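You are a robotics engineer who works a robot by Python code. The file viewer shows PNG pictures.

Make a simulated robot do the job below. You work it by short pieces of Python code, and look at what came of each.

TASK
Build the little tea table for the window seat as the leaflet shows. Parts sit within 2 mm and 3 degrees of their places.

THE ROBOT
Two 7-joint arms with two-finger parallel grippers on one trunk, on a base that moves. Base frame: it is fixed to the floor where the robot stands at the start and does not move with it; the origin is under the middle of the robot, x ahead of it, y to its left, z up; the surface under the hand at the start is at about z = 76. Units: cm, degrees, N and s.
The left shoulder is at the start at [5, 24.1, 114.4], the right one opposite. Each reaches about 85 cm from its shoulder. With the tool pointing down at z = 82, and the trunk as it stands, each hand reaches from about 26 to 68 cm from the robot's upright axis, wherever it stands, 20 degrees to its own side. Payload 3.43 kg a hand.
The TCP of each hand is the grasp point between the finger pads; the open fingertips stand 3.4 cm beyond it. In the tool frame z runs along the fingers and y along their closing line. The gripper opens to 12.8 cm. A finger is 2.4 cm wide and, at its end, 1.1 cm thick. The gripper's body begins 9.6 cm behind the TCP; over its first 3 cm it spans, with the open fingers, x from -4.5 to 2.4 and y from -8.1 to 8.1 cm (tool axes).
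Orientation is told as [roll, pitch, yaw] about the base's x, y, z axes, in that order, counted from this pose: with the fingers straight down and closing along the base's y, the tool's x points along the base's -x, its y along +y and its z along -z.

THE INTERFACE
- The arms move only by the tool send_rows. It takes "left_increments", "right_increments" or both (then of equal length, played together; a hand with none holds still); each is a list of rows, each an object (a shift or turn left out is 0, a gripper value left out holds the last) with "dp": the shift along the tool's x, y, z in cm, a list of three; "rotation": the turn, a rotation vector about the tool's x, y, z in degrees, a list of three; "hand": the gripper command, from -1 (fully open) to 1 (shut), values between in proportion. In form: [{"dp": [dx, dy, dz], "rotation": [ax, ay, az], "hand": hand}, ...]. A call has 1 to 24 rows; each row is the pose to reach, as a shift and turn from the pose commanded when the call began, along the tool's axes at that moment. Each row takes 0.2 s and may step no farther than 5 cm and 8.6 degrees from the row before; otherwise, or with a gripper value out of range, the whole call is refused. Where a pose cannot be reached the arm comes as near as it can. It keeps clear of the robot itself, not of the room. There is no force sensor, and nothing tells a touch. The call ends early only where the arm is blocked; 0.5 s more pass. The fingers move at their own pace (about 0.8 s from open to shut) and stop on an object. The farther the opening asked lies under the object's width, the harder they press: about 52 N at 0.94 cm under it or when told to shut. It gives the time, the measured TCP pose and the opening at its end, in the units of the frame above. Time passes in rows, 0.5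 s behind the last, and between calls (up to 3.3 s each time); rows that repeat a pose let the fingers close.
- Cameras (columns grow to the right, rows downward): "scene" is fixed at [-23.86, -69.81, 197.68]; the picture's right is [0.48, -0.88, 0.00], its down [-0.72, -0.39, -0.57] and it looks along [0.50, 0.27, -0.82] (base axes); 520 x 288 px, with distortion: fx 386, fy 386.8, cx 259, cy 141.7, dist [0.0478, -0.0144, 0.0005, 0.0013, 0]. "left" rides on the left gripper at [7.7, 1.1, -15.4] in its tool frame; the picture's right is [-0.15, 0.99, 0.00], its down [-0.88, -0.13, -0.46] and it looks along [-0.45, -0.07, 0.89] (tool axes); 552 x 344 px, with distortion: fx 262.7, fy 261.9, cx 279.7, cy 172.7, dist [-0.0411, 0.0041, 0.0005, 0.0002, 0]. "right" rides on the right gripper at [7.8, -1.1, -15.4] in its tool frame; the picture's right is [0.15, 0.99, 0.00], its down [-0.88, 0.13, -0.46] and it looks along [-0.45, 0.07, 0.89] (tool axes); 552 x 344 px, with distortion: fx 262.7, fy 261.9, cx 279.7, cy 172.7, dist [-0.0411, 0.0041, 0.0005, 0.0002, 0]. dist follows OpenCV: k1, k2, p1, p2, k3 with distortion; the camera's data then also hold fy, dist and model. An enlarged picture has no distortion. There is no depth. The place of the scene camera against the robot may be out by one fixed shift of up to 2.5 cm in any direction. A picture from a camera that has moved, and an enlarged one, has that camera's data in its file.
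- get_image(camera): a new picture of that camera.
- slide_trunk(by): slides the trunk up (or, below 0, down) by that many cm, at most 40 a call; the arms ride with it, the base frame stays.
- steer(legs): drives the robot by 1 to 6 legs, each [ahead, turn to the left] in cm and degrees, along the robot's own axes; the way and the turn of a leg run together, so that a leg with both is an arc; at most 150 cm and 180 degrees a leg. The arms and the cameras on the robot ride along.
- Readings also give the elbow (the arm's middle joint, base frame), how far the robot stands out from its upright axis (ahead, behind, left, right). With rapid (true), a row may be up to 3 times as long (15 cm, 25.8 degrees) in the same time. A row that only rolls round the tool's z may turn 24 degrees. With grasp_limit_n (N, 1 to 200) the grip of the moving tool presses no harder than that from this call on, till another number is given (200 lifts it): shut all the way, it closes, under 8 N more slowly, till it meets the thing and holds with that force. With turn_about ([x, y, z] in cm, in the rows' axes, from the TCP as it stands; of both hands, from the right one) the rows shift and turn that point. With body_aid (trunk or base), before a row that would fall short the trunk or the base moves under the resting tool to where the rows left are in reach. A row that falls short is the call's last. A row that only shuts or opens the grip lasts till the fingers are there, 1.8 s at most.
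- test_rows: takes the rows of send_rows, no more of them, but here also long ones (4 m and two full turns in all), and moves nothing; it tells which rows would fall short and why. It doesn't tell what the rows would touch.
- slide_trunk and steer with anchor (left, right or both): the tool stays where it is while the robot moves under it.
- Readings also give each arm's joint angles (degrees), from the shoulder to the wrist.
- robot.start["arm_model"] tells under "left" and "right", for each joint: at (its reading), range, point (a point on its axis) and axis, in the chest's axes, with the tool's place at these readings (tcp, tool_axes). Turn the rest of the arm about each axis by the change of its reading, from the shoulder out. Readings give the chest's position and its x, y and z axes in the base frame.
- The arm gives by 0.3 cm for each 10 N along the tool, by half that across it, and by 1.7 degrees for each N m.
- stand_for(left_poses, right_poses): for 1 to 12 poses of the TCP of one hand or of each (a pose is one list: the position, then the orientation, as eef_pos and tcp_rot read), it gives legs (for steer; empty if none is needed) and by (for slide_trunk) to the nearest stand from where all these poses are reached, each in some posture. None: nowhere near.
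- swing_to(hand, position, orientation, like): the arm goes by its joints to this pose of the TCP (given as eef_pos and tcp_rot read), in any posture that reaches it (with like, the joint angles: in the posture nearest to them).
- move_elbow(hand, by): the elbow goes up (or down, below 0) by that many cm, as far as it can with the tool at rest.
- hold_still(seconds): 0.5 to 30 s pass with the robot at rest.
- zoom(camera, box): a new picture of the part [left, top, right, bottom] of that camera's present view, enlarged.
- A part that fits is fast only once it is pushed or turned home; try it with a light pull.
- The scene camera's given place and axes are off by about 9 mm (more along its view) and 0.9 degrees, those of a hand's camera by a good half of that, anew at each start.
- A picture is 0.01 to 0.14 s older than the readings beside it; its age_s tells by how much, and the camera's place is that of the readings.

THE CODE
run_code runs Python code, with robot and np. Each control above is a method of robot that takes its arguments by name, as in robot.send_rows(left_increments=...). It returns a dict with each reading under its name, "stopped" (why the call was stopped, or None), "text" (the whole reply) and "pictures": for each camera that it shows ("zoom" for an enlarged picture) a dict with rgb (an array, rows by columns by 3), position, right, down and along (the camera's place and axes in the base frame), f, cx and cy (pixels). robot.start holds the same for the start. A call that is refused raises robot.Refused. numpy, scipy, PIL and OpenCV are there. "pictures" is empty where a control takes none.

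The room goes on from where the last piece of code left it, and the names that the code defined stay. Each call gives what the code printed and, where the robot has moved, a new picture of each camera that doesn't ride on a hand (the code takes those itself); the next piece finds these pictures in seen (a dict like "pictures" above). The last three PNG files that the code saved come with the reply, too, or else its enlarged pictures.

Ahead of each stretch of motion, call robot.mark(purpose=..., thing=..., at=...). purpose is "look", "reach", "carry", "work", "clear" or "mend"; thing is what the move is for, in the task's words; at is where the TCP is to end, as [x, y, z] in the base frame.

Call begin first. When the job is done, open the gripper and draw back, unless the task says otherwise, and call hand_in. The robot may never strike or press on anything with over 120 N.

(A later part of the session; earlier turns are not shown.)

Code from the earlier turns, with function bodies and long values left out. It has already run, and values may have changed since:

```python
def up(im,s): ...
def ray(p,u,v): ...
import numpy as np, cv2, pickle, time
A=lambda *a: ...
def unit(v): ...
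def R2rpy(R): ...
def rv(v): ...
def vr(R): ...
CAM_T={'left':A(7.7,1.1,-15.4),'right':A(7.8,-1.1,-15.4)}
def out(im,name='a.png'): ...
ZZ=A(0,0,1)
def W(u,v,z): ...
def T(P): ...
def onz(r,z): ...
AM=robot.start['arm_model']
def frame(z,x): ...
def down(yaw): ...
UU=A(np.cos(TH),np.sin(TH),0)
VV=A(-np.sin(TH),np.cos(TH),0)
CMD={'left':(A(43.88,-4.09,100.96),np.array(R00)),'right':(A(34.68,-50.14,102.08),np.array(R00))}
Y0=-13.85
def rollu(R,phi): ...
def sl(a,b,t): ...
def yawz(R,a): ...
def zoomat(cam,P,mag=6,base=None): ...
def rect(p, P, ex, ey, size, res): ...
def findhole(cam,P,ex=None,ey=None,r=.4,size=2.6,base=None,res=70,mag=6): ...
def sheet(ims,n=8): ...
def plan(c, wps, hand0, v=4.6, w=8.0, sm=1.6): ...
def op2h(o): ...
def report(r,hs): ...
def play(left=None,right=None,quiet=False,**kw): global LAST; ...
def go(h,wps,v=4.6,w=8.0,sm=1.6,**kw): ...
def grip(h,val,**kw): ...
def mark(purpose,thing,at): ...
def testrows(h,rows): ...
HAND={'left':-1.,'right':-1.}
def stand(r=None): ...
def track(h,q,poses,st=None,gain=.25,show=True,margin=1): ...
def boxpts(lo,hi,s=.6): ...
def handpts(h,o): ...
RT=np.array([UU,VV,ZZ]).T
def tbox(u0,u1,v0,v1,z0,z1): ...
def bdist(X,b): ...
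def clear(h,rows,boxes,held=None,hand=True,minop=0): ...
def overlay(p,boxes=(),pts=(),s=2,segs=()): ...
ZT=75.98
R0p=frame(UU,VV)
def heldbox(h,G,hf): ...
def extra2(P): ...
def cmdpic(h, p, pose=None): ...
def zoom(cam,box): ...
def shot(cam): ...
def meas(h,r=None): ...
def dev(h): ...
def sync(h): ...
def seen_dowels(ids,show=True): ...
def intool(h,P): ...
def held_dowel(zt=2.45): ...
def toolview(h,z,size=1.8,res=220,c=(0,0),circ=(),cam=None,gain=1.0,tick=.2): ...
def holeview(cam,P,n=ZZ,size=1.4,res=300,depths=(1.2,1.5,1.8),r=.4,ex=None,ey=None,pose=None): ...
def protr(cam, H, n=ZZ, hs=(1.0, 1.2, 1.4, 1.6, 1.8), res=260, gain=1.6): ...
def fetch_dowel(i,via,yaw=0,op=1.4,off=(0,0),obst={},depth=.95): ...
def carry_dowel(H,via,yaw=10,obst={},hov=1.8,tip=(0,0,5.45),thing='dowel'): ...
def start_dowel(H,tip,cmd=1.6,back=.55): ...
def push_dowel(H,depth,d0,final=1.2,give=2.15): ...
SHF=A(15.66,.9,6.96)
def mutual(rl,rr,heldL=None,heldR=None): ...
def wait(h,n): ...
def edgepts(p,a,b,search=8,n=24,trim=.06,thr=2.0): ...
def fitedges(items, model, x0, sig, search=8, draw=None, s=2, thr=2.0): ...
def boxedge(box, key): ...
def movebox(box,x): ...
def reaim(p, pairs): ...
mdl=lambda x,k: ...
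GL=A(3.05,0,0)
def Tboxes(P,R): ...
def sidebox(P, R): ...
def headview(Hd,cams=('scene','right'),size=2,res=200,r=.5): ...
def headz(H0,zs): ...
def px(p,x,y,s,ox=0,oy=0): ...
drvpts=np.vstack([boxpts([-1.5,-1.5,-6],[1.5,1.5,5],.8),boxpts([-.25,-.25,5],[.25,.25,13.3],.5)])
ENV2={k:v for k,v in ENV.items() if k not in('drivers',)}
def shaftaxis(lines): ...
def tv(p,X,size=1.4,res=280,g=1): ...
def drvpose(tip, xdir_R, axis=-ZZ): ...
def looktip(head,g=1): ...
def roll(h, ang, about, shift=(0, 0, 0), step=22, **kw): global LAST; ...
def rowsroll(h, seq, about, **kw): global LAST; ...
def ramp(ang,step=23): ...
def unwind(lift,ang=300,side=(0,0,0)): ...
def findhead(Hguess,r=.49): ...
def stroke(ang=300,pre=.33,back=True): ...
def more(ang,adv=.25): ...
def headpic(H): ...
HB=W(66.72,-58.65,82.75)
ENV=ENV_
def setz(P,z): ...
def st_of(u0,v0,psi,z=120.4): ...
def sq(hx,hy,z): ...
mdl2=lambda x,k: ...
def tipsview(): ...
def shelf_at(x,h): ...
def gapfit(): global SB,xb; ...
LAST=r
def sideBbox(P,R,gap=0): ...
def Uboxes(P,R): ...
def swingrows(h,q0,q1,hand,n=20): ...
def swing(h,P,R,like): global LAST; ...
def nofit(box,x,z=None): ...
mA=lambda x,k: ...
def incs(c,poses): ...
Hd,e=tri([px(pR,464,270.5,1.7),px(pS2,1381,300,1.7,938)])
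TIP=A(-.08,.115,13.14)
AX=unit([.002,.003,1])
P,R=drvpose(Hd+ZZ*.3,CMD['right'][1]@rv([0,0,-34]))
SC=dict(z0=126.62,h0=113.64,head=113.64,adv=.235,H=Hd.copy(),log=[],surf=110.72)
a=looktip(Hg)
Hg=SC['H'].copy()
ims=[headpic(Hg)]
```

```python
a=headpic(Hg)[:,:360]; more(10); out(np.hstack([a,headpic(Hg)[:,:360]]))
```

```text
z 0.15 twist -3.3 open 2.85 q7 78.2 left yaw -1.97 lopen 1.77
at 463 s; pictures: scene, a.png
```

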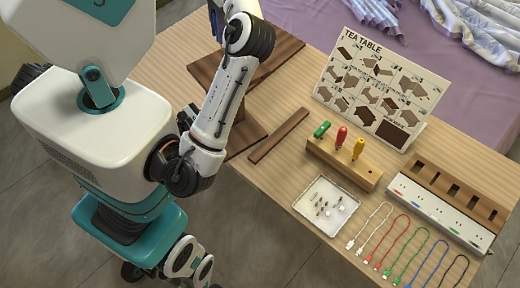

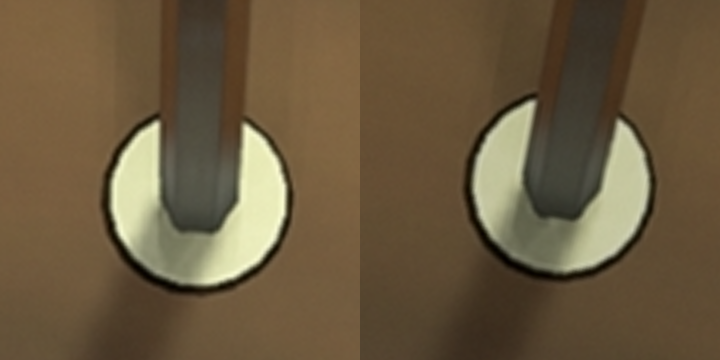

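```python
mark('clear','screw',CMD['right'][0]+ZZ*3)
r=rowsroll('right',[(ZZ*.05,-8),(ZZ*.2,-13),(ZZ*.4,-13),(ZZ*1.0,-13),(ZZ*2.2,-13)],TIP); report(r,['right'])
P,R=CMD['right']; out(np.hstack([toolview('right',13.14,size=2,res=180,circ=[(TIP[0],TIP[1],.23)],gain=1.6),headpic(Hg)]))
Pr,Rr=drvpose(HB+ZZ*1.2,down(Y0+30))
rr=plan(CMD['right'],[(W(54,-28,128),sl(R,Rr,.3)),(W(62,-52,116),sl(R,Rr,.8)),(Pr+ZZ*7,Rr),(Pr,None,None,2)],1)
Upts=np.vstack([boxpts(GL-SHF,GL+SHF,1.0),boxpts([-14.6,-5.4,-9.96],[-12.6,11.8,9.96],1.0),boxpts([18.5,-5.4,-9.96],[20.5,11.8,9.96],1.0)])
c=CMD['left']; P8=W(48.7,-2.55,81.35)
wl=[(c[0]+ZZ*4,None,None,2),(W(49.5,-4,95),yawz(rollu(R0p,55),-5)),(W(48.7,-2.55,90),rollu(R0p,10)),(P8+ZZ*4.5,R0p),(P8+ZZ*1.0,None,None,1.2)]
rl=wait('left',5)+plan(c,wl,1,v=3.5,w=6.5)
print(len(rl),clear('left',rl[7:],ENV,Upts),clear('left',rl[7:],ENV),testrows('left',rl),mutual(rl[3:],rr[3:],Upts,drvpts),clear('right',rr,ENV2,drvpts),testrows('right',rr))
```

```text
right T [ 50.95  -7.12 125.67] err(uvz) [-0.14 -0.03  0.16] rot [-0.2 -0.1  0.1] open 2.85 q [135, 6, -114, 65, 138, -96, 68]
26 {'table': (0.75, 18), 'rail': (2.2, 0), 'top': (7.31, 0)} {'table': (0.75, 18)} every row is in reach (np.float64(3.7), 0) {'table': (7.81, 18), 'rack': (0.96, 18), 'drivers2': (2.37, 12)} every row is in reach
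at 465 s; pictures: scene, a.png
```

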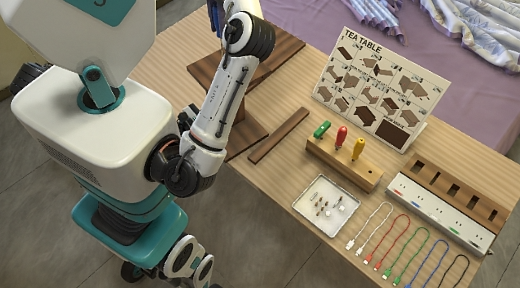

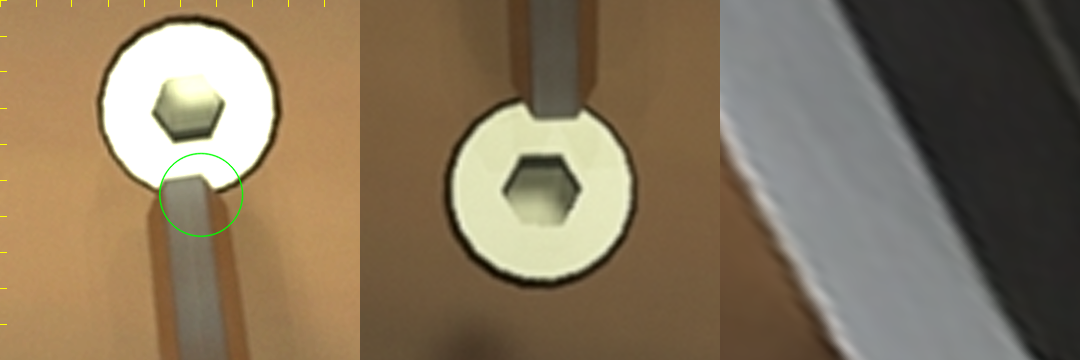

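```python
import os,glob,inspect
import types
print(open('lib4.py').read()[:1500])
import dis
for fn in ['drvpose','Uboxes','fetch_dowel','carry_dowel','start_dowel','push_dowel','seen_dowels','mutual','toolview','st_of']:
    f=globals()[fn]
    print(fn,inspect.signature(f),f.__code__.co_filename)
print(len(rl),len(rr))
for a,b in zip(rl+[rl[-1]]*(len(rr)-len(rl)),rr+[rr[-1]]*(len(rl)-len(rr))): print(np.round(T(a[0]),1),np.round(R2rpy(a[1])),round(a[2],2),'|',np.round(T(b[0]),1),np.round(R2rpy(b[1])),round(b[2],2))
s=shot('scene'); out(up(s['rgb'],3),'a.png')
print(TIP,AX,HB,T(HB),ZT)
```

```text
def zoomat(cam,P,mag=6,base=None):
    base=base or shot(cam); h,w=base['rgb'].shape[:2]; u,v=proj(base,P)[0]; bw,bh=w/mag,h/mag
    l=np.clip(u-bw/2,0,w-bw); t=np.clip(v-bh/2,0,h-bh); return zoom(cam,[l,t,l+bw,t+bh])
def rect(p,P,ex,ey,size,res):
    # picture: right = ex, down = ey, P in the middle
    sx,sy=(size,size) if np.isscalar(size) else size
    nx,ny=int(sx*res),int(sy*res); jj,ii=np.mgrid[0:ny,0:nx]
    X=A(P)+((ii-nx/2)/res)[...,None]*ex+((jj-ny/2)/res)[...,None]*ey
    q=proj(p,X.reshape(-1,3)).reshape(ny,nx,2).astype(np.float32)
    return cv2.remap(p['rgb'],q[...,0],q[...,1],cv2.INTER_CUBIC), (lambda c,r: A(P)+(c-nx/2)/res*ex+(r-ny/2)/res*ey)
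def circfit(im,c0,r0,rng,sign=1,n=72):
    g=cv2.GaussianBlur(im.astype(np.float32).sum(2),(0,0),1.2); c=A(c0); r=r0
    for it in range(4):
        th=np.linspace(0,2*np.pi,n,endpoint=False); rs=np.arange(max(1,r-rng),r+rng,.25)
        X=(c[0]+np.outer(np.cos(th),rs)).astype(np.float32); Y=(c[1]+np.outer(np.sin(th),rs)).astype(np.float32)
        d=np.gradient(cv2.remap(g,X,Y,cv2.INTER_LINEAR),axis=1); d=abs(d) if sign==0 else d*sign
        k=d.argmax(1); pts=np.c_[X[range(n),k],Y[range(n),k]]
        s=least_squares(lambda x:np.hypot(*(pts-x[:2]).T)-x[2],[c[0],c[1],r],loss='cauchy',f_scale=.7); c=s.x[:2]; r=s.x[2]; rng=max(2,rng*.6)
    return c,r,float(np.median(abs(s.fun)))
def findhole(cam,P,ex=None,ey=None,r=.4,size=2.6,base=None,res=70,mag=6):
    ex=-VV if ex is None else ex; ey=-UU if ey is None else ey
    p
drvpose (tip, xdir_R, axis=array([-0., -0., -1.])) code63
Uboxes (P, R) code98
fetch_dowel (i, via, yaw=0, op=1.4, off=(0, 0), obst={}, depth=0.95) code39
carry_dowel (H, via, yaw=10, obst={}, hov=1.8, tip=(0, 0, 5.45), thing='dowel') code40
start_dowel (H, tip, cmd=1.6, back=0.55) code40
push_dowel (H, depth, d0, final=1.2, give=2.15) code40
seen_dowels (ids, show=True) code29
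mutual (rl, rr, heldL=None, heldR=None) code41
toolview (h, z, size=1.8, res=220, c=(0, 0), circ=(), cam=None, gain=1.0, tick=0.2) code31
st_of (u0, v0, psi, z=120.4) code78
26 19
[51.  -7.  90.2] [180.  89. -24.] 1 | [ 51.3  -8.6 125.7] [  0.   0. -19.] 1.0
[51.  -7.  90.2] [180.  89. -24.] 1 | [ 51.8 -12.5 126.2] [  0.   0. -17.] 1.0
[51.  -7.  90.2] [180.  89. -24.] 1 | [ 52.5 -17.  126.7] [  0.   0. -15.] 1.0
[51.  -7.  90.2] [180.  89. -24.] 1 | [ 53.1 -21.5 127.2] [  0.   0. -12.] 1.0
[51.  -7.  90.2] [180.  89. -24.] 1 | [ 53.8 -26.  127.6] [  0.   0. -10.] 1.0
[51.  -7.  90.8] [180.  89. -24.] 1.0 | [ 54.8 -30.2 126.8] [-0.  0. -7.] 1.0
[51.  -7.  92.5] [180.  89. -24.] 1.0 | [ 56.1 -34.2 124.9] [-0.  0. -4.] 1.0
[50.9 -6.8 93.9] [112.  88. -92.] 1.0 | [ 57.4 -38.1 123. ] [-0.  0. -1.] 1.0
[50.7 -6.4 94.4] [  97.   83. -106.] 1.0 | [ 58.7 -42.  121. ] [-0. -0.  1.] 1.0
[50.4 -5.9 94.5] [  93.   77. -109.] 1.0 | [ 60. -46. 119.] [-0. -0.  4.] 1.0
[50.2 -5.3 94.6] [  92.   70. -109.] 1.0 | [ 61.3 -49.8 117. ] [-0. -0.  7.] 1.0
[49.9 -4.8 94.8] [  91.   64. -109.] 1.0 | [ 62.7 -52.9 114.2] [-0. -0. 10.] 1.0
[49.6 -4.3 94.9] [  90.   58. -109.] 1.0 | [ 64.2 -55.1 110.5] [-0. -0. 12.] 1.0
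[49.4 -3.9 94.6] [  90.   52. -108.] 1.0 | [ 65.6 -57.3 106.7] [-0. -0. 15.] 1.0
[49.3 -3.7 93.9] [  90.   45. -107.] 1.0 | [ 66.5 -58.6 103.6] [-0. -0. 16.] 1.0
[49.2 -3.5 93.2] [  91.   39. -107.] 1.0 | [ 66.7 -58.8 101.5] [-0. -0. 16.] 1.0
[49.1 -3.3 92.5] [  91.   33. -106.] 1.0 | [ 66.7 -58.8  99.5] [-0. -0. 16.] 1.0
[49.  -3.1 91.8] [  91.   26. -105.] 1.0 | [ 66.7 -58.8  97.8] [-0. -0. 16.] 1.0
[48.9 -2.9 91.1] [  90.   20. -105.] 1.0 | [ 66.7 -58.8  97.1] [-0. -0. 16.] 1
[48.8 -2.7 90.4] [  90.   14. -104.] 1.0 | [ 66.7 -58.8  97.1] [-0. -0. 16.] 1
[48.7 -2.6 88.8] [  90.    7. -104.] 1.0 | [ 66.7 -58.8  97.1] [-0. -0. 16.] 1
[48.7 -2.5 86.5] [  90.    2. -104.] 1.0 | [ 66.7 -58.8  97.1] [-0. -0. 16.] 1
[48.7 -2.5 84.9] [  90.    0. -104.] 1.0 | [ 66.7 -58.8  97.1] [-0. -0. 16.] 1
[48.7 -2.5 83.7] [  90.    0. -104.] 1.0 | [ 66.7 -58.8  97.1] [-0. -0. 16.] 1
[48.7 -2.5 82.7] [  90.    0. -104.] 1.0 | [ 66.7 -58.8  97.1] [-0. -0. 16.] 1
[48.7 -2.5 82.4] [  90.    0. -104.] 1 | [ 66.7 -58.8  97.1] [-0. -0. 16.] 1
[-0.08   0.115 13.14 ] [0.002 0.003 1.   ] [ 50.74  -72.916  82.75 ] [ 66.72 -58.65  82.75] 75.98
at 465 s; pictures: a.png
```

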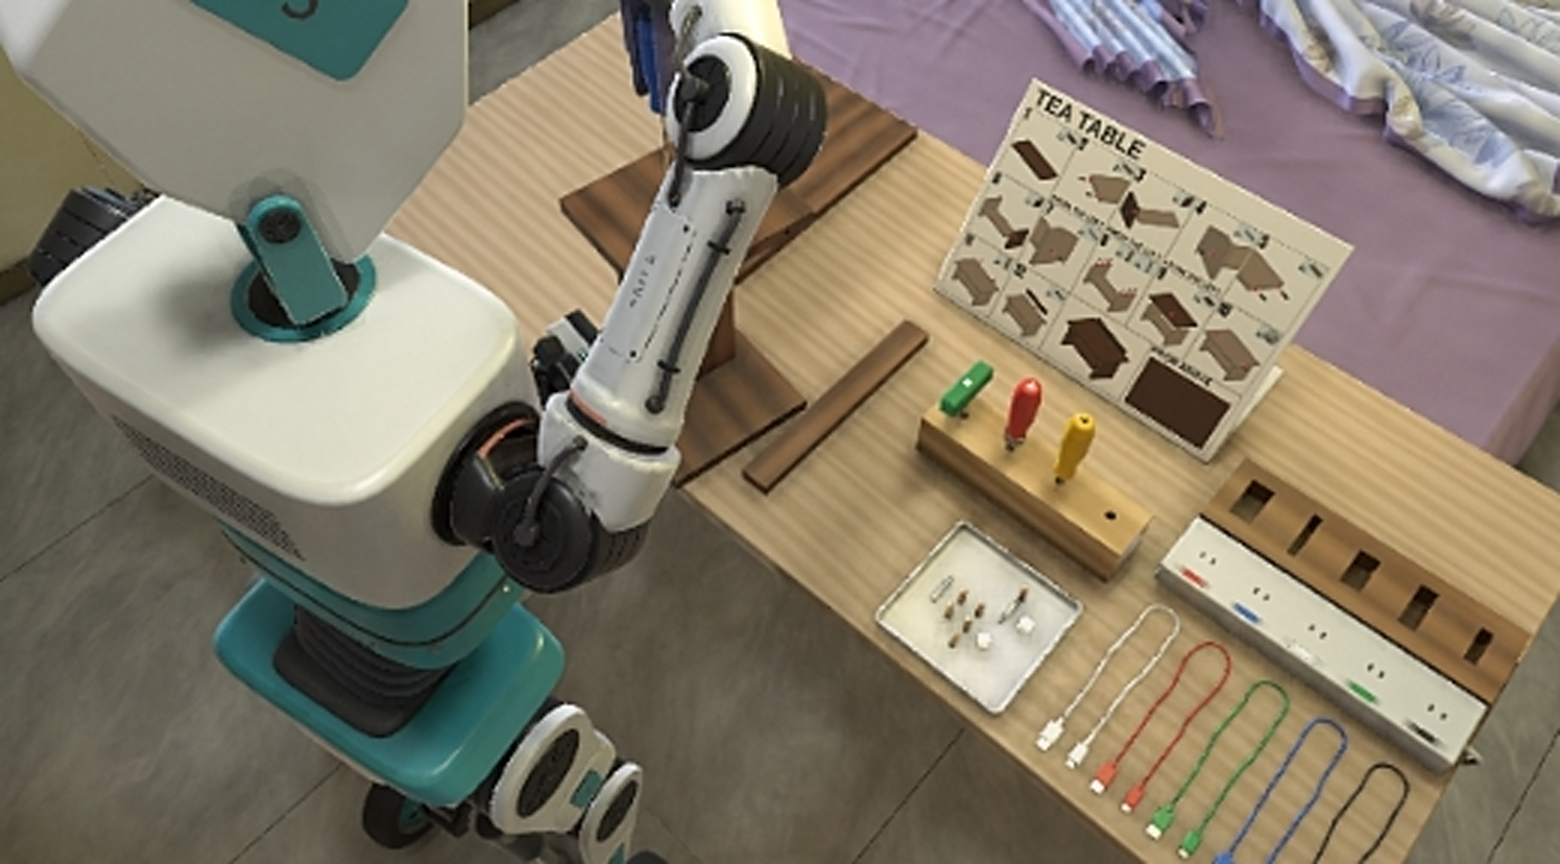

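```python
ims=[]
for b in ([335,75,395,108.2],[370,88,430,121.2],[312,80,372,113.2],[345,100,420,155]):
    z=zoom('scene',b); ims.append(cv2.resize(z['rgb'],(950,int(950*z['rgb'].shape[0]/z['rgb'].shape[1])),interpolation=cv2.INTER_CUBIC))
out(sheet(ims,2),'a.png'); print(sorted(os.listdir('.'))[:80])
```

```text
['.link', '.mark', '.new', '.shown', 'a.png', 'b.png', 'c.png', 'l0.png', 'l1.png', 'l2.png', 'leaf.png', 'leaf_full.png', 'leaf_l.png', 'leaf_r.png', 'left.png', 'lib0.py', 'lib1.py', 'lib10.py', 'lib11.py', 'lib2.py', 'lib3.py', 'lib4.py', 'lib5.py', 'lib6.py', 'lib7.py', 'lib8.py', 'lib9.py', 'now.json', 'pics', 'printed.txt', 'right.png', 'top.png', 'top2.png']
at 465 s; pictures: a.png
```

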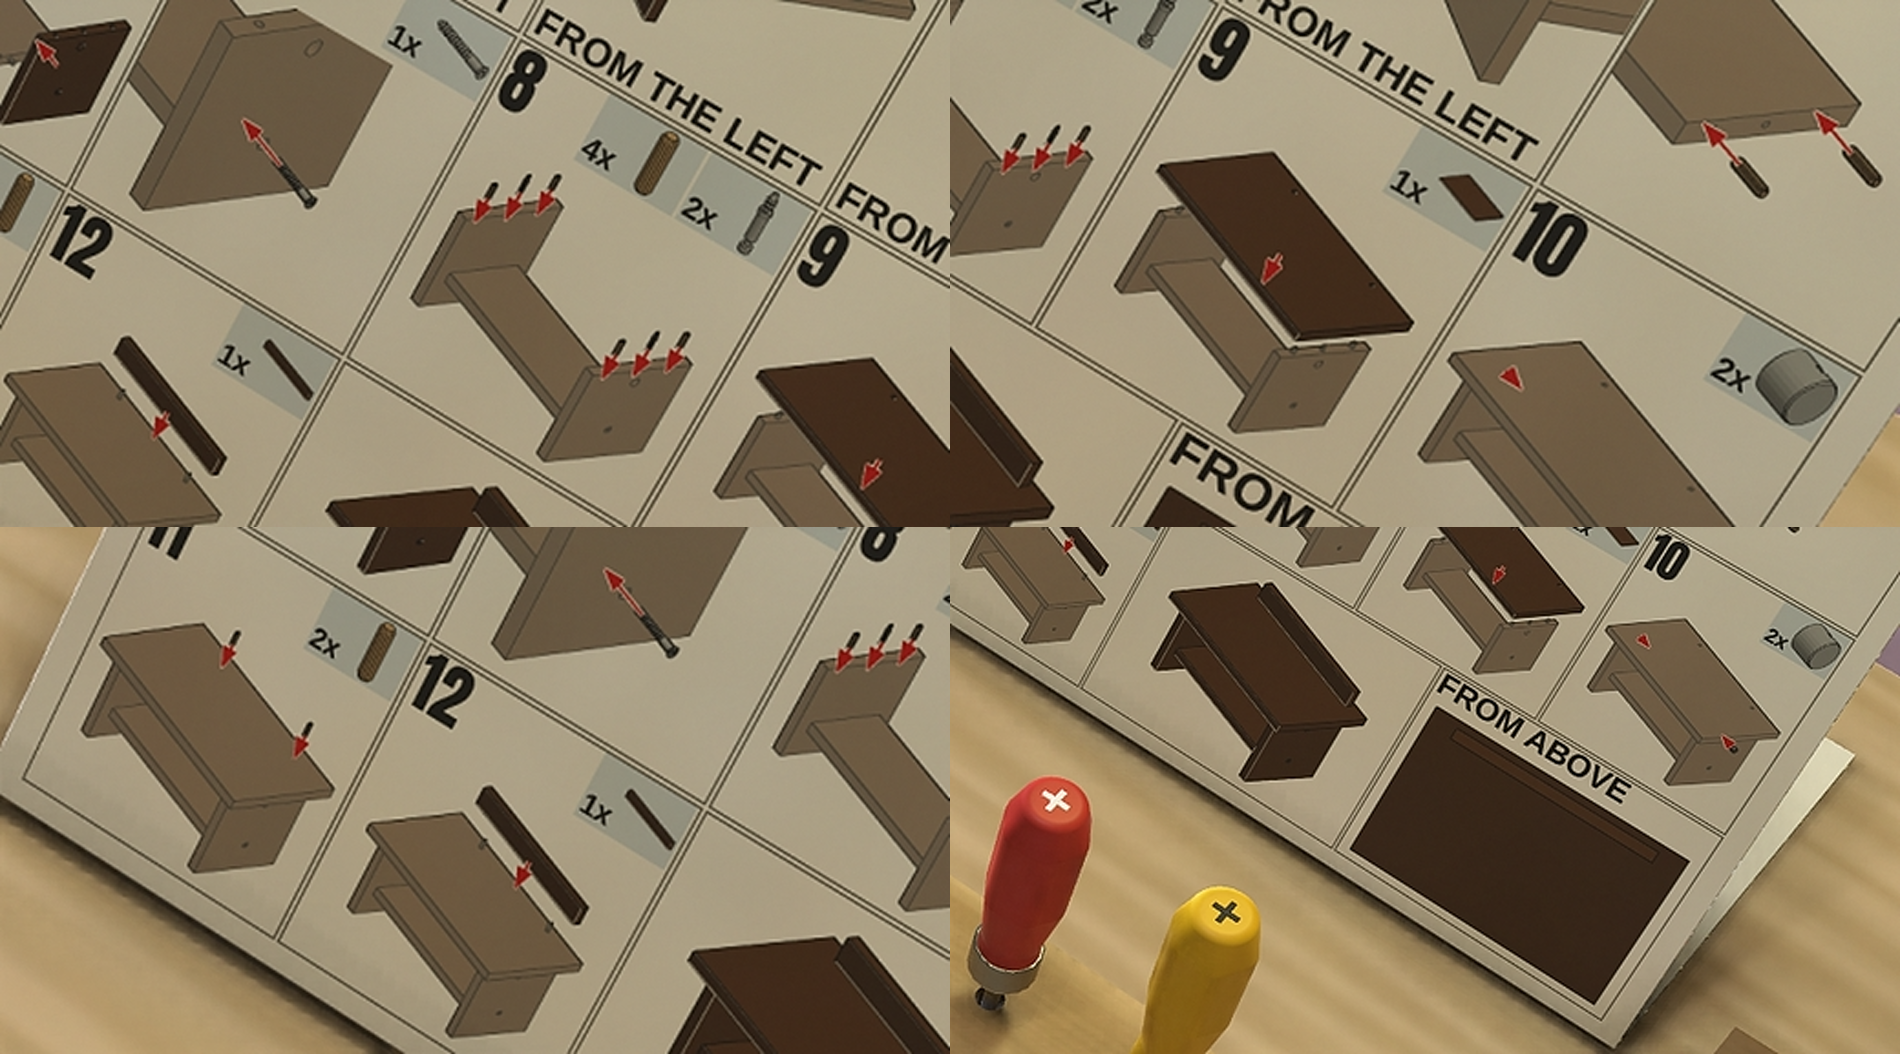

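```python
TIP=A(-0.2,0.05,13.14)
print(mutual(rl,rr))
mark('carry','frame upright; blue screwdriver back to its rack',rl[-1][0])
r=play(left=rl,right=rr)
d=findhole('right',HB,r=.52,size=2.6); print(T(d['P']),d['r'],d['e'])
tip=CMD['right'][0]+CMD['right'][1]@TIP; print('tip',T(tip))
pr=zoomat('right',HB,4); out(overlay(pr,pts=[tip,HB],s=2),'b.png')
s=shot('scene'); out(overlay(s,boxes=list(Uboxes(*CMD['left']).values()) if isinstance(Uboxes(*CMD['left']),dict) else Uboxes(*CMD['left']),s=3),'a.png')
dev('left');dev('right')
```

```text
(np.float64(26.0), 0)
left T [48.81 -2.67 82.6 ] err(uvz) [ 0.11 -0.12  0.25] rot [ 0.2 -0.1  0. ] open 1.77 q [10, 18, -73, 85, -85, -60, 21]
right T [ 66.73 -58.85  97.36] err(uvz) [ 0.06 -0.08  0.27] rot [ 0.1  0.1 -0.1] open 2.84 q [101, 54, -120, 45, 110, -79, -32]
[ 66.528 -58.689  82.75 ] 0.5390325385819286 0.2658653091010841
tip [ 66.856 -58.646  83.95 ]
left dev [0.12 0.1  0.2 ] [ 0.24 -0.23  0.06]
right dev [ 0.14 -0.03  0.26] [ 0.18  0.08 -0.25]
at 471 s; pictures: scene, b.png, a.png
```

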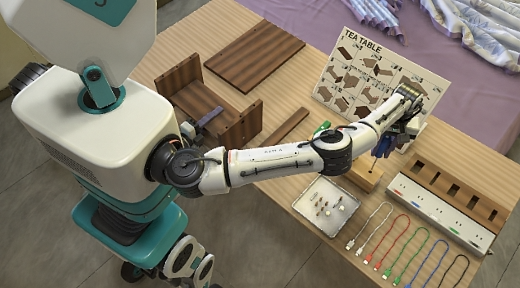

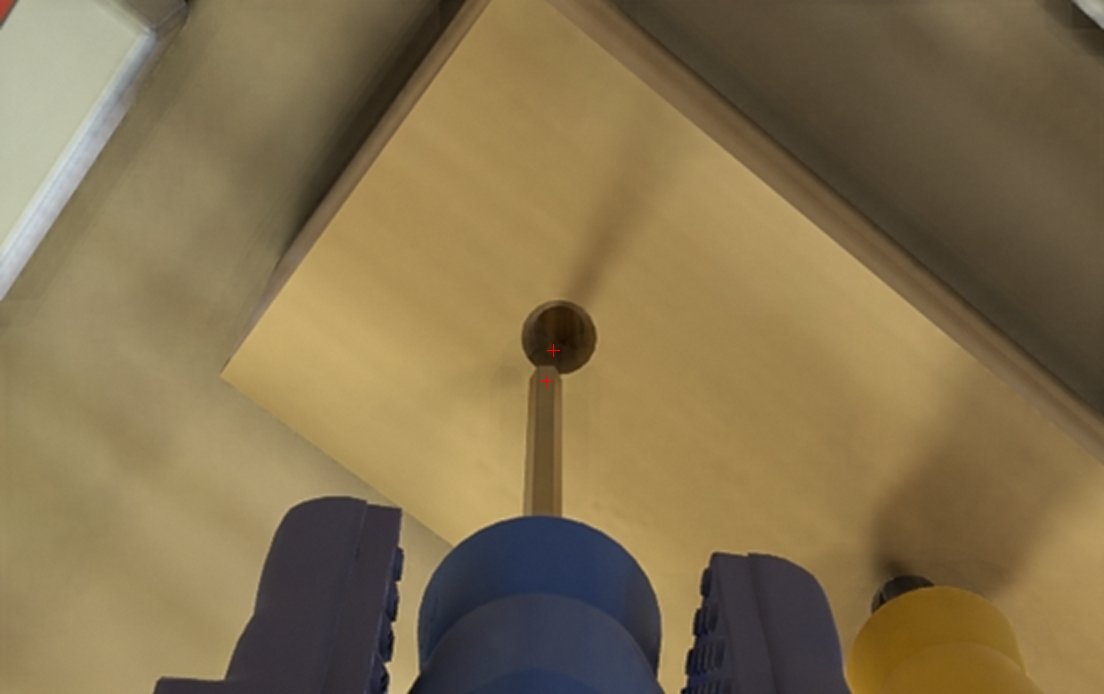

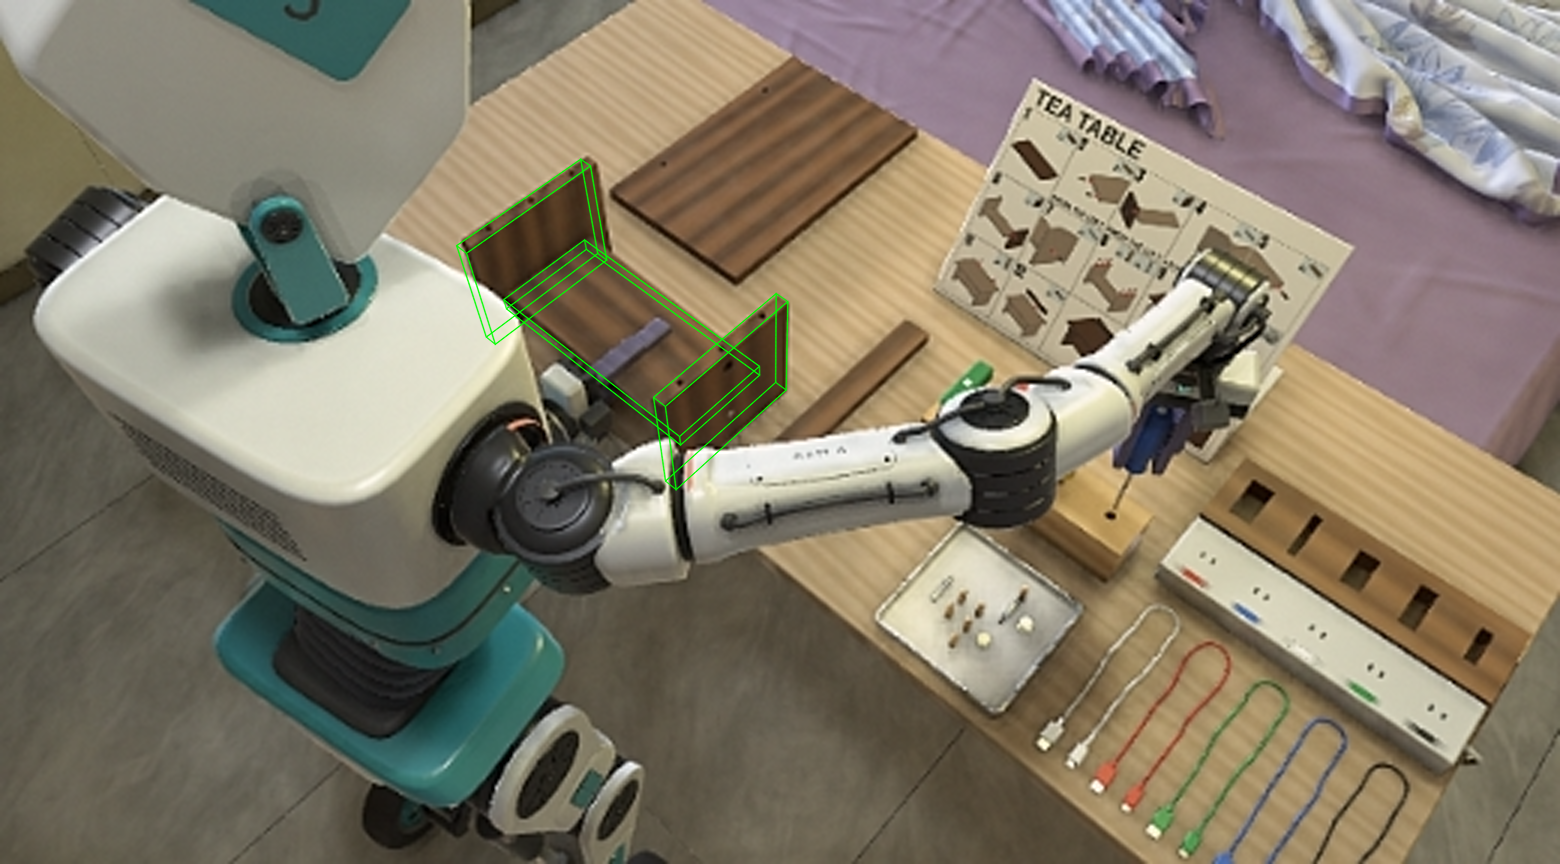

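```python
B=Uboxes(*CMD['left'])
for k,b in (B.items() if isinstance(B,dict) else enumerate(B)): print(k,np.round(T(b[0]),2),np.round(RT.T@b[1],2).tolist(),b[2])
print(GL)
s=shot('scene'); print(LAST['text'])
out(up(shot('left')['rgb'],2),'b.png')
z=zoomat('scene',B[list(B)[0]][0] if isinstance(B,dict) else B[0][0],3); out(overlay(z,boxes=list(B.values()) if isinstance(B,dict) else B,s=3),'a.png')
```

```text
sh [48.7   0.5  82.35] [[-0.0, 0.0, 1.0], [1.0, 0.0, -0.0], [0.0, 1.0, 0.0]] [15.66  0.9   6.96]
A [ 48.7  -16.06  85.55] [[1.0, 0.0, 0.0], [-0.0, 0.0, -1.0], [0.0, 1.0, 0.0]] [9.96 8.6  0.9 ]
B [48.7  17.06 85.55] [[-1.0, 0.0, -0.0], [0.0, 0.0, 1.0], [0.0, 1.0, 0.0]] [9.96 8.6  0.9 ]
[3.05 0.   0.  ]
time_s: 471.3
left_eef_pos: [46.75, -14.28, 82.6]
left_tcp_rot: [90.1, 0.2, -103.8]
left_opening: 1.77
left_joint angles: [10.5, 18.0, -72.8, 85.3, -85.3, -59.7, 21.1]
left_elbow: [14.66, 17.77, 93.6]
right_eef_pos: [50.7, -73.11, 97.36]
right_tcp_rot: [0.0, -0.1, 16.0]
right_opening: 2.84
right_joint angles: [101.0, 54.4, -120.4, 45.4, 110.0, -79.4, -32.1]
right_elbow: [22.83, -63.08, 125.44]
left joints allow a turn about the tool's z of: [190.0, -150.0]
right joints allow a turn about the tool's z of: [200.0, -140.0]
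trunk travel left (down, up): [-40.2, -0.1]
robot x, y, heading: [1.34, -13.26, -3.6]
stands out: [57.7, 28.0, 38.6, 63.5]
chest position: [1.57, -13.32, 123.07]
chest axes: [[0.998, -0.0627, -0.0011], [0.0627, 0.998, 0.0], [0.0011, 0.0, 1.0]]
at 471 s; pictures: b.png, a.png
```

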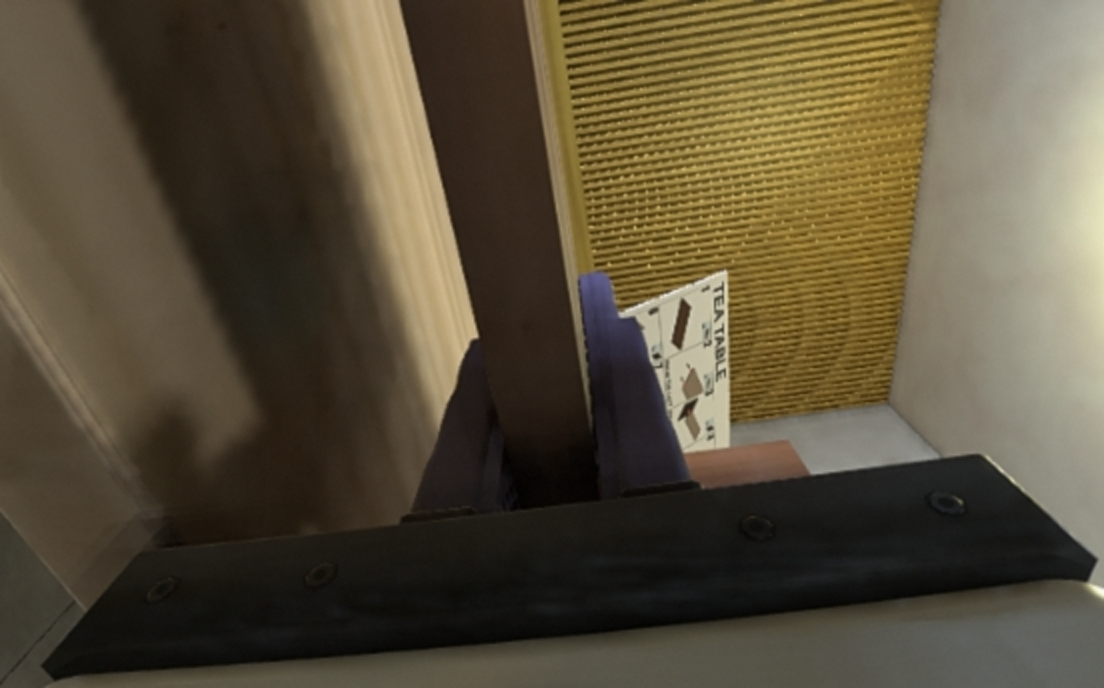

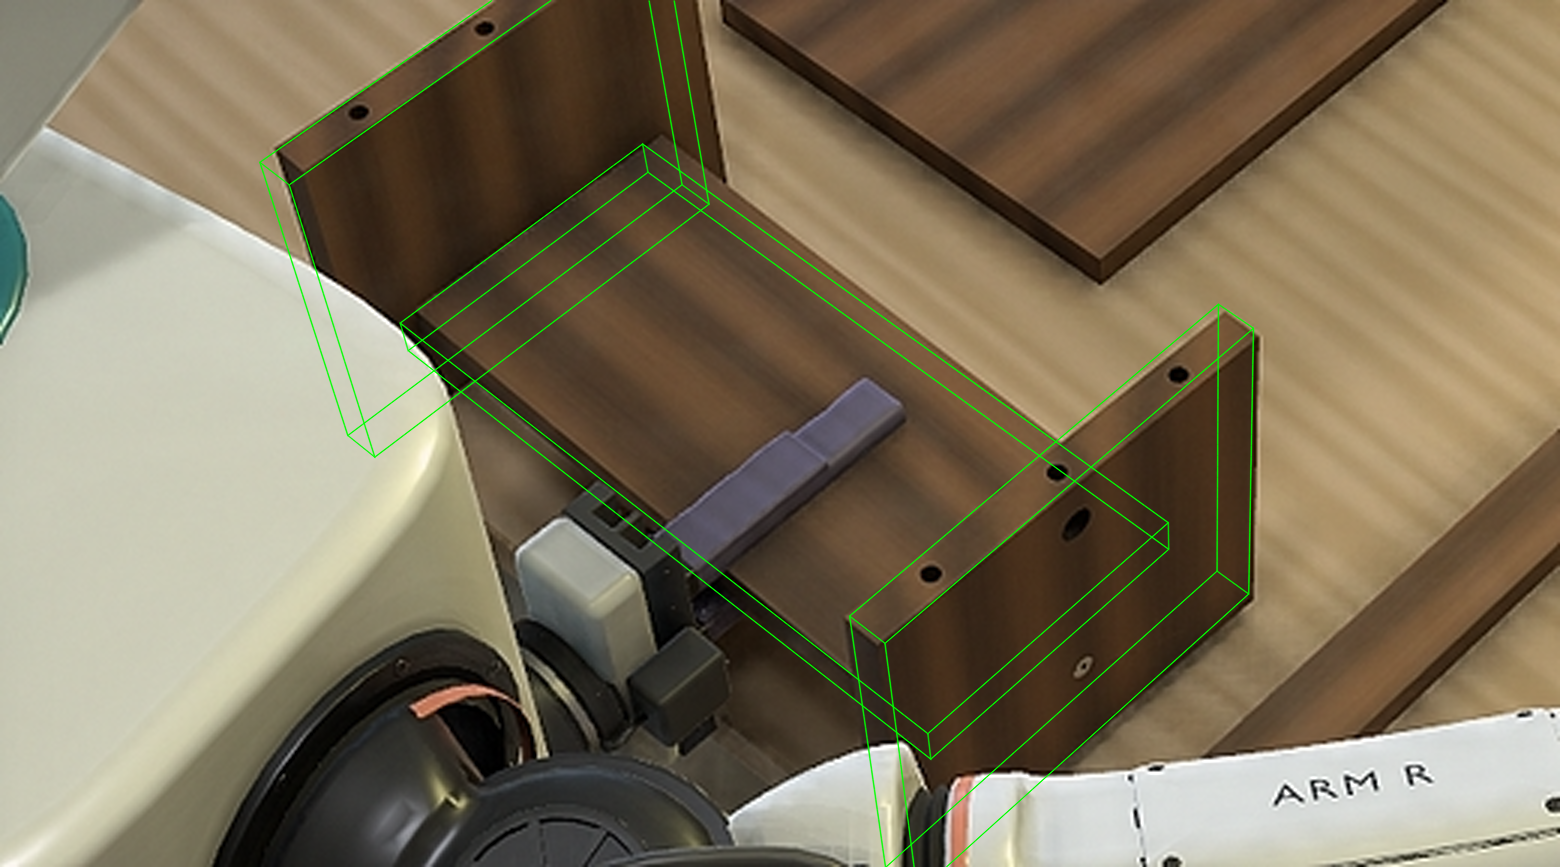

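```python
Pr,Rr=CMD['right']; Pl,Rl=CMD['left']
sh=setz(d['P']-tip,0)
P8=W(48.65,2.95,81.15)
rr=plan(CMD['right'],[(Pr+sh,Rr,None,1.0),(Pr+sh-ZZ*.6,Rr,None,1.0),(Pr+sh-ZZ*2.2,Rr,None,1.2),(setz(Pr+sh,89.5),Rr,None,2.0)],1.0,sm=1.0)
rl=plan(CMD['left'],[(setz(P8,82.2),Rl,None,2.0),(P8,Rl,None,.5)],1.0,sm=1.2)
print(len(rr),len(rl)); print(testrows('left',rl)); print(testrows('right',rr))
mark('carry','frame set upright on the table; blue screwdriver into its rack',P8)
r=play(left=rl,right=rr)
dev('left');dev('right')
s=shot('scene')
ims=[overlay(zoomat('scene',W(48.7,6,85),2.5,s),boxes=list(Uboxes(*CMD['left']).values()),s=2),up(zoomat('scene',HB+ZZ*4,6,s)['rgb'],2)]
out(sheet(ims,1),'a.png')
```

```text
6 6
every row is in reach
every row is in reach
left T [48.68  3.03 81.4 ] err(uvz) [0.03 0.08 0.25] rot [0.1 0.  0. ] open 1.77 q [11, 26, -73, 86, -86, -58, 28]
right T [ 66.34 -58.79  89.74] err(uvz) [0.   0.02 0.24] rot [ 0.1 -0.  -0.1] open 2.84 q [91, 53, -120, 43, 113, -70, -34]
left dev [0.09 0.22 0.24] [ 0.15 -0.09  0.07]
right dev [0.11 0.06 0.14] [ 0.11 -0.04 -0.16]
at 473 s; pictures: scene, a.png
```

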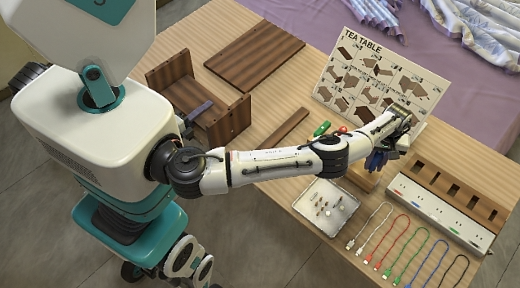

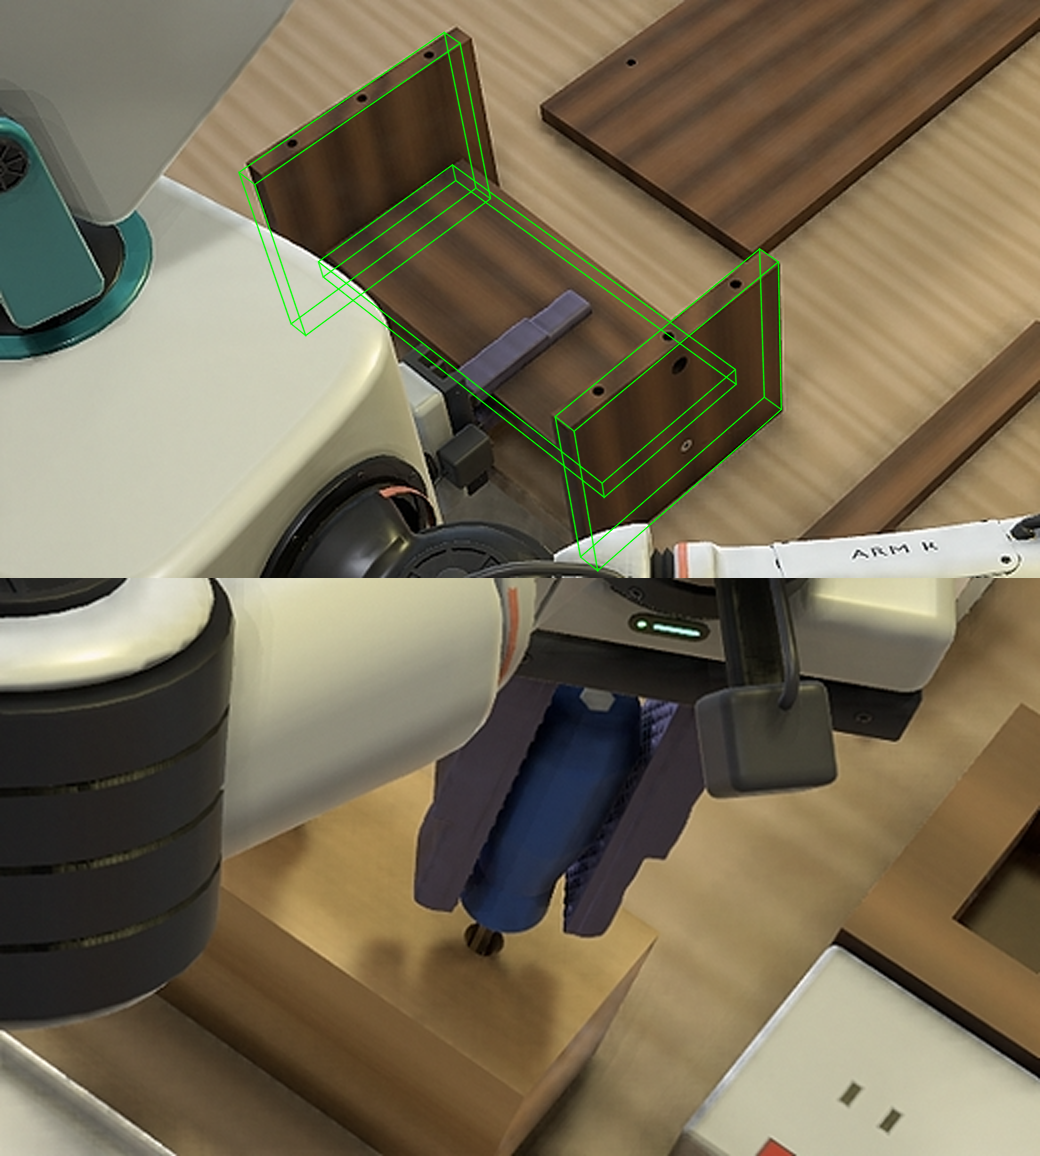

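```python
print(AM['right']['range']); print(AM['left']['range'])
s=shot('scene')
# walls on the floor
for x,y in [(470,25),(520,0),(0,290),(40,268),(468,100),(620,12)]:
    print((x,y),np.round(T(onz(ray(s,x/3,y/3),0)),0),np.round(T(onz(ray(s,x/3,y/3),ZT)),0))
Pl,Rl=CMD['left']; Pr,Rr=CMD['right']
def hz(az,pitch=0,x=None):
    z=np.cos(np.radians(pitch))*(np.cos(np.radians(az))*UU+np.sin(np.radians(az))*VV)-np.sin(np.radians(pitch))*ZZ
    return frame(z,x if x is not None else -ZZ)
qL=LAST['left_joint angles']; qR=LAST['right_joint angles']
for cam,az in [((30,32,104),-42),((32,36,104),-45),((34,34,103),-45)]:
    Rp=rv(ZZ*az)@R0p; Pp=W(*cam)-Rp@CAM_T['left']; print(cam,az)
    track('left',qL,[(W(38,3,81.2),R0p),(W(36,8,90),rv(ZZ*-15)@R0p),(Pp,Rp)])
print('right: bolt b0, camera below')
for az in (20,40,60):
    track('right',qR,[(setz(Pr,102),Rr),(W(50,-48.3,92),down(Y0)),(W(50,-48.3,80),down(Y0)),(W(50,-42,100),hz(az*.3,60)),(W(53,-10.6,97)-3*hz(az)[:,2],hz(az))])
```

```text
[[-66.0, 170.0], [-23.0, 147.0], [-147.0, 147.0], [2.0, 144.0], [-164.0, 164.0], [-115.0, 115.0], [-172.0, 172.0]]
[[-66.0, 170.0], [-23.0, 147.0], [-147.0, 147.0], [2.0, 144.0], [-164.0, 164.0], [-115.0, 115.0], [-172.0, 172.0]]
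(470, 25) [135. 161.   0.] [80. 70. 76.]
(520, 0) [151. 160.   0.] [89. 69. 76.]
(0, 290) [  6. 165.   0.] [ 1. 72. 76.]
(40, 268) [ 15. 164.   0.] [ 7. 72. 76.]
(468, 100) [115. 139.   0.] [68. 56. 76.]
(620, 12) [165. 136.   0.] [98. 55. 76.]
(30, 32, 104) -42
[38  3 81] [  0  32 -77  96 -93 -68  28] elb [  6  39 -27] 
[36  8 90] [  4  59 -78 119 -95 -56  34] elb [  7  50 -18] 
[ 36  16 103] [  20   94  -72  126 -133  -43   98] elb [ 5 55  1] 
(32, 36, 104) -45
[38  3 81] [  0  32 -77  96 -93 -68  28] elb [  6  39 -27] 
[36  8 90] [  4  59 -78 119 -95 -56  34] elb [  7  50 -18] 
[ 37  20 103] [  23   94  -70  117 -143  -47  113] elb [ 5 55  1] 
(34, 34, 103) -45
[38  3 81] [  0  32 -77  96 -93 -68  28] elb [  6  39 -27] 
[36  8 90] [  4  59 -78 119 -95 -56  34] elb [  7  50 -18] 
[ 39  18 102] [  28   89  -73  117 -144  -42  112] elb [ 7 55 -2] 
right: bolt b0, camera below
[ 66 -59 102] [ 105   56 -116   47  105  -86  -31] elb [ 23 -49   4] 
[ 50 -48  92] [ 101   81 -117  108   87  -75   37] elb [ 12 -54   0] 
[ 50 -48  80] [  83   73 -119   98   82  -55   38] elb [ 16 -53  -2] 
[ 50 -42 100] [  96   95 -102  138   61  -66   53] elb [  4 -55   0] 
[ 50 -12  97] [  54   33 -114  121  -49  -92  106] elb [ 27 -39 -16] 
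[ 66 -59 102] [ 105   56 -116   47  105  -86  -31] elb [ 23 -49   4] 
[ 50 -48  92] [ 101   81 -117  108   87  -75   37] elb [ 12 -54   0] 
[ 50 -48  80] [  83   73 -119   98   82  -55   38] elb [ 16 -53  -2] 
[ 50 -42 100] [  96   97 -102  136   65  -63   44] elb [  3 -55  -1] 
[ 51 -13  97] [  55   50 -111  122  -63  -60  118] elb [ 22 -47 -13] 
[ 66 -59 102] [ 105   56 -116   47  105  -86  -31] elb [ 23 -49   4] 
[ 50 -48  92] [ 101   81 -117  108   87  -75   37] elb [ 12 -54   0] 
[ 50 -48  80] [  83   73 -119   98   82  -55   38] elb [ 16 -53  -2] 
[ 50 -42 100] [  96   98 -102  135   69  -61   34] elb [  3 -55  -1] 
[ 51 -13  97] [  57   59 -105  113  -96  -34  153] elb [ 19 -50 -10]
at 473 s; pictures: none, as the robot has not moved
```

```python
Pl,Rl=CMD['left']; Pr,Rr=CMD['right']
o1=op2h(3.0)
mark('clear','blue screwdriver in its rack; frame',Pl-UU*4.2)
play(left=[(Pl,Rl,o1)],right=[(Pr,Rr,op2h(4.4))],quiet=True)
rl=plan(CMD['left'],[(Pl-UU*4.2,Rl,o1,2.5)],o1,sm=1.0)
rr=plan(CMD['right'],[(setz(Pr,101.5),Rr,op2h(4.4),4.0)],op2h(4.4),sm=1.2)
print(len(rl),len(rr))
play(left=rl,right=rr)
mark('work','frame pushed fully onto the table',Pl)
grip('left',1,quiet=True)
Pb=W(50.6,-48.5,84.5)
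rr=plan(CMD['right'],[(W(56,-51,101),sl(Rr,down(Y0),.6),op2h(2.0)),(setz(Pb,93),down(Y0),op2h(1.6)),(Pb,down(Y0),op2h(1.6),3)],HAND['right'])
rl=plan(CMD['left'],[(Pl,rv(ZZ*1.0)@Rl,1,1.0)],1.0,sm=1.2)
print(clear('right',rr,ENV)); print(testrows('right',rr))
play(left=rl,right=rr)
s=shot('scene'); out(up(s['rgb'],3),'a.png')
```

```text
3 4
left T [44.49  3.14 81.13] err(uvz) [ 0.04  0.19 -0.02] rot [ 0.2 -0.1  0. ] open 2.99 q [7, 28, -74, 91, -89, -62, 28]
right T [ 66.38 -58.72 101.49] err(uvz) [ 0.04  0.09 -0.01] rot [ 0.1 -0.  -0.1] open 4.42 q [106, 56, -120, 48, 108, -84, -31]
{'table': (5.12, 9), 'drivers': (1.79, 1), 'tray': (3.87, 9)}
every row is in reach
left T [48.66  2.94 81.48] err(uvz) [ 0.01 -0.01  0.33] rot [ 0.2  0.  -0.2] open 1.79 q [11, 25, -72, 88, -85, -59, 26]
right T [ 50.58 -48.37  84.65] err(uvz) [-0.02  0.13  0.15] rot [ 0.2 -0.2 -0. ] open 1.64 q [97, 75, -126, 102, 85, -61, 38]
at 480 s; pictures: scene, a.png
```

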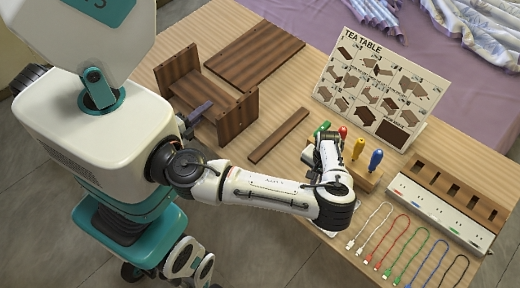

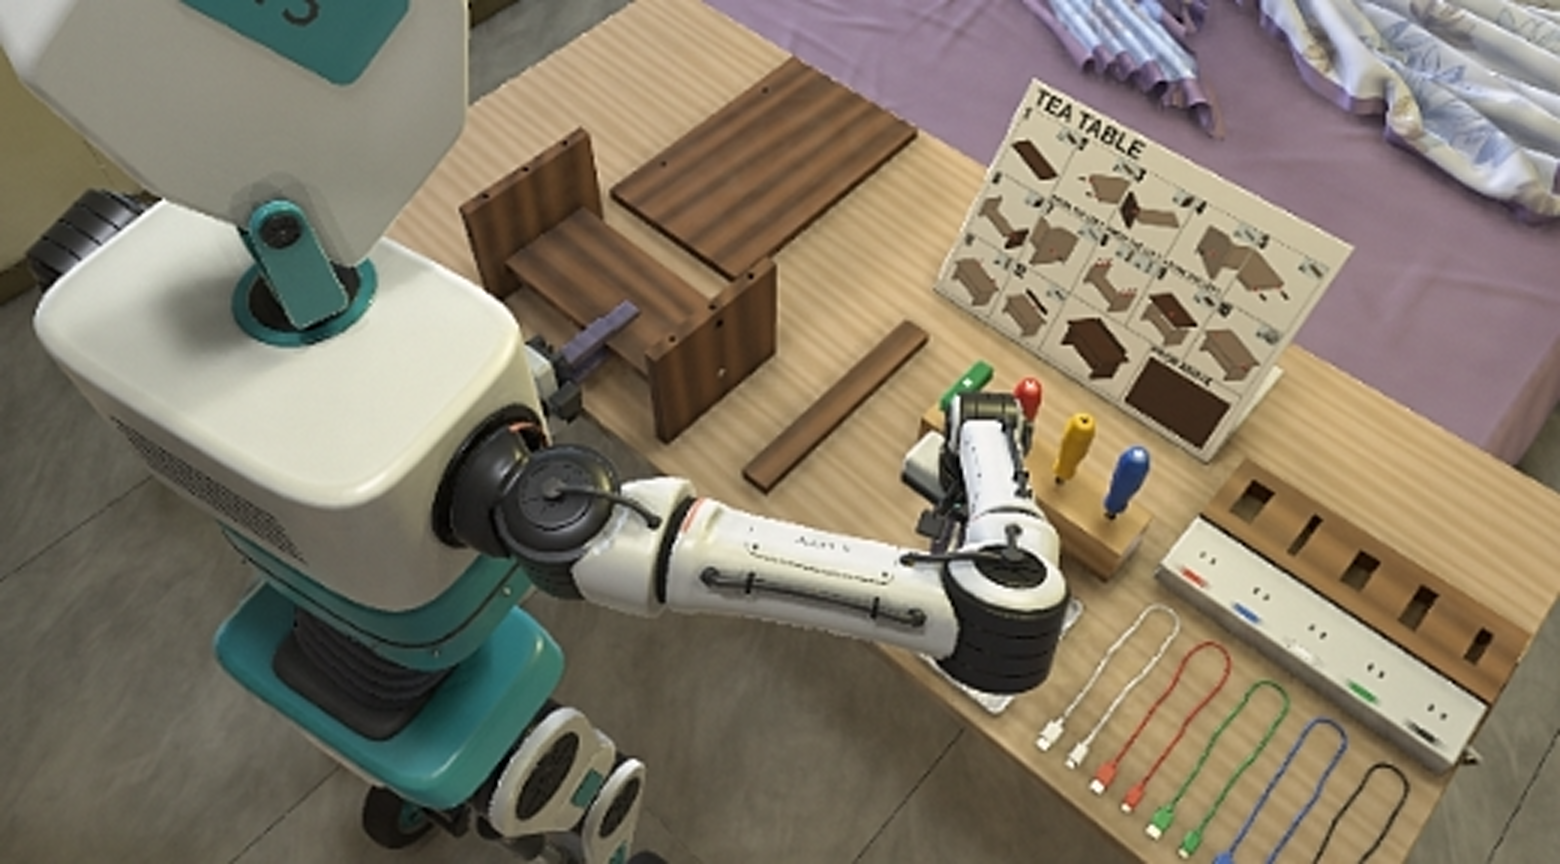

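```python
b=shot('right'); 
p=zoomat('right',W(49.9,-48.5,76.5),6,b)
im,f=rect(p,W(49.9,-48.5,76.5),-VV,-UU,(5,6),150)
im=im.copy()
for u in np.arange(47,53.1,.5):
    r_=int((49.9-u)*150+450); cv2.line(im,(0,r_),(15,r_),(255,0,0),1); cv2.putText(im,f'{u:g}',(18,r_+4),0,.45,(255,0,0),1)
for v in np.arange(-51,-46,.5):
    c_=int((-48.5-v)*150+375); cv2.line(im,(c_,0),(c_,15),(255,0,0),1); cv2.putText(im,f'{v:g}',(c_-18,28),0,.4,(255,0,0),1)
out(sheet([im,up(b['rgb'],2)],2),'a.png'); dev('right')
```

```text
right dev [0.04 0.15 0.1 ] [ 0.12 -0.23 -0.05]
at 484 s; pictures: none, as the robot has not moved
```

```python
out(im,'a.png'); out(up(b['rgb'],2),'b.png')
```

```text
at 484 s; pictures: a.png, b.png
```

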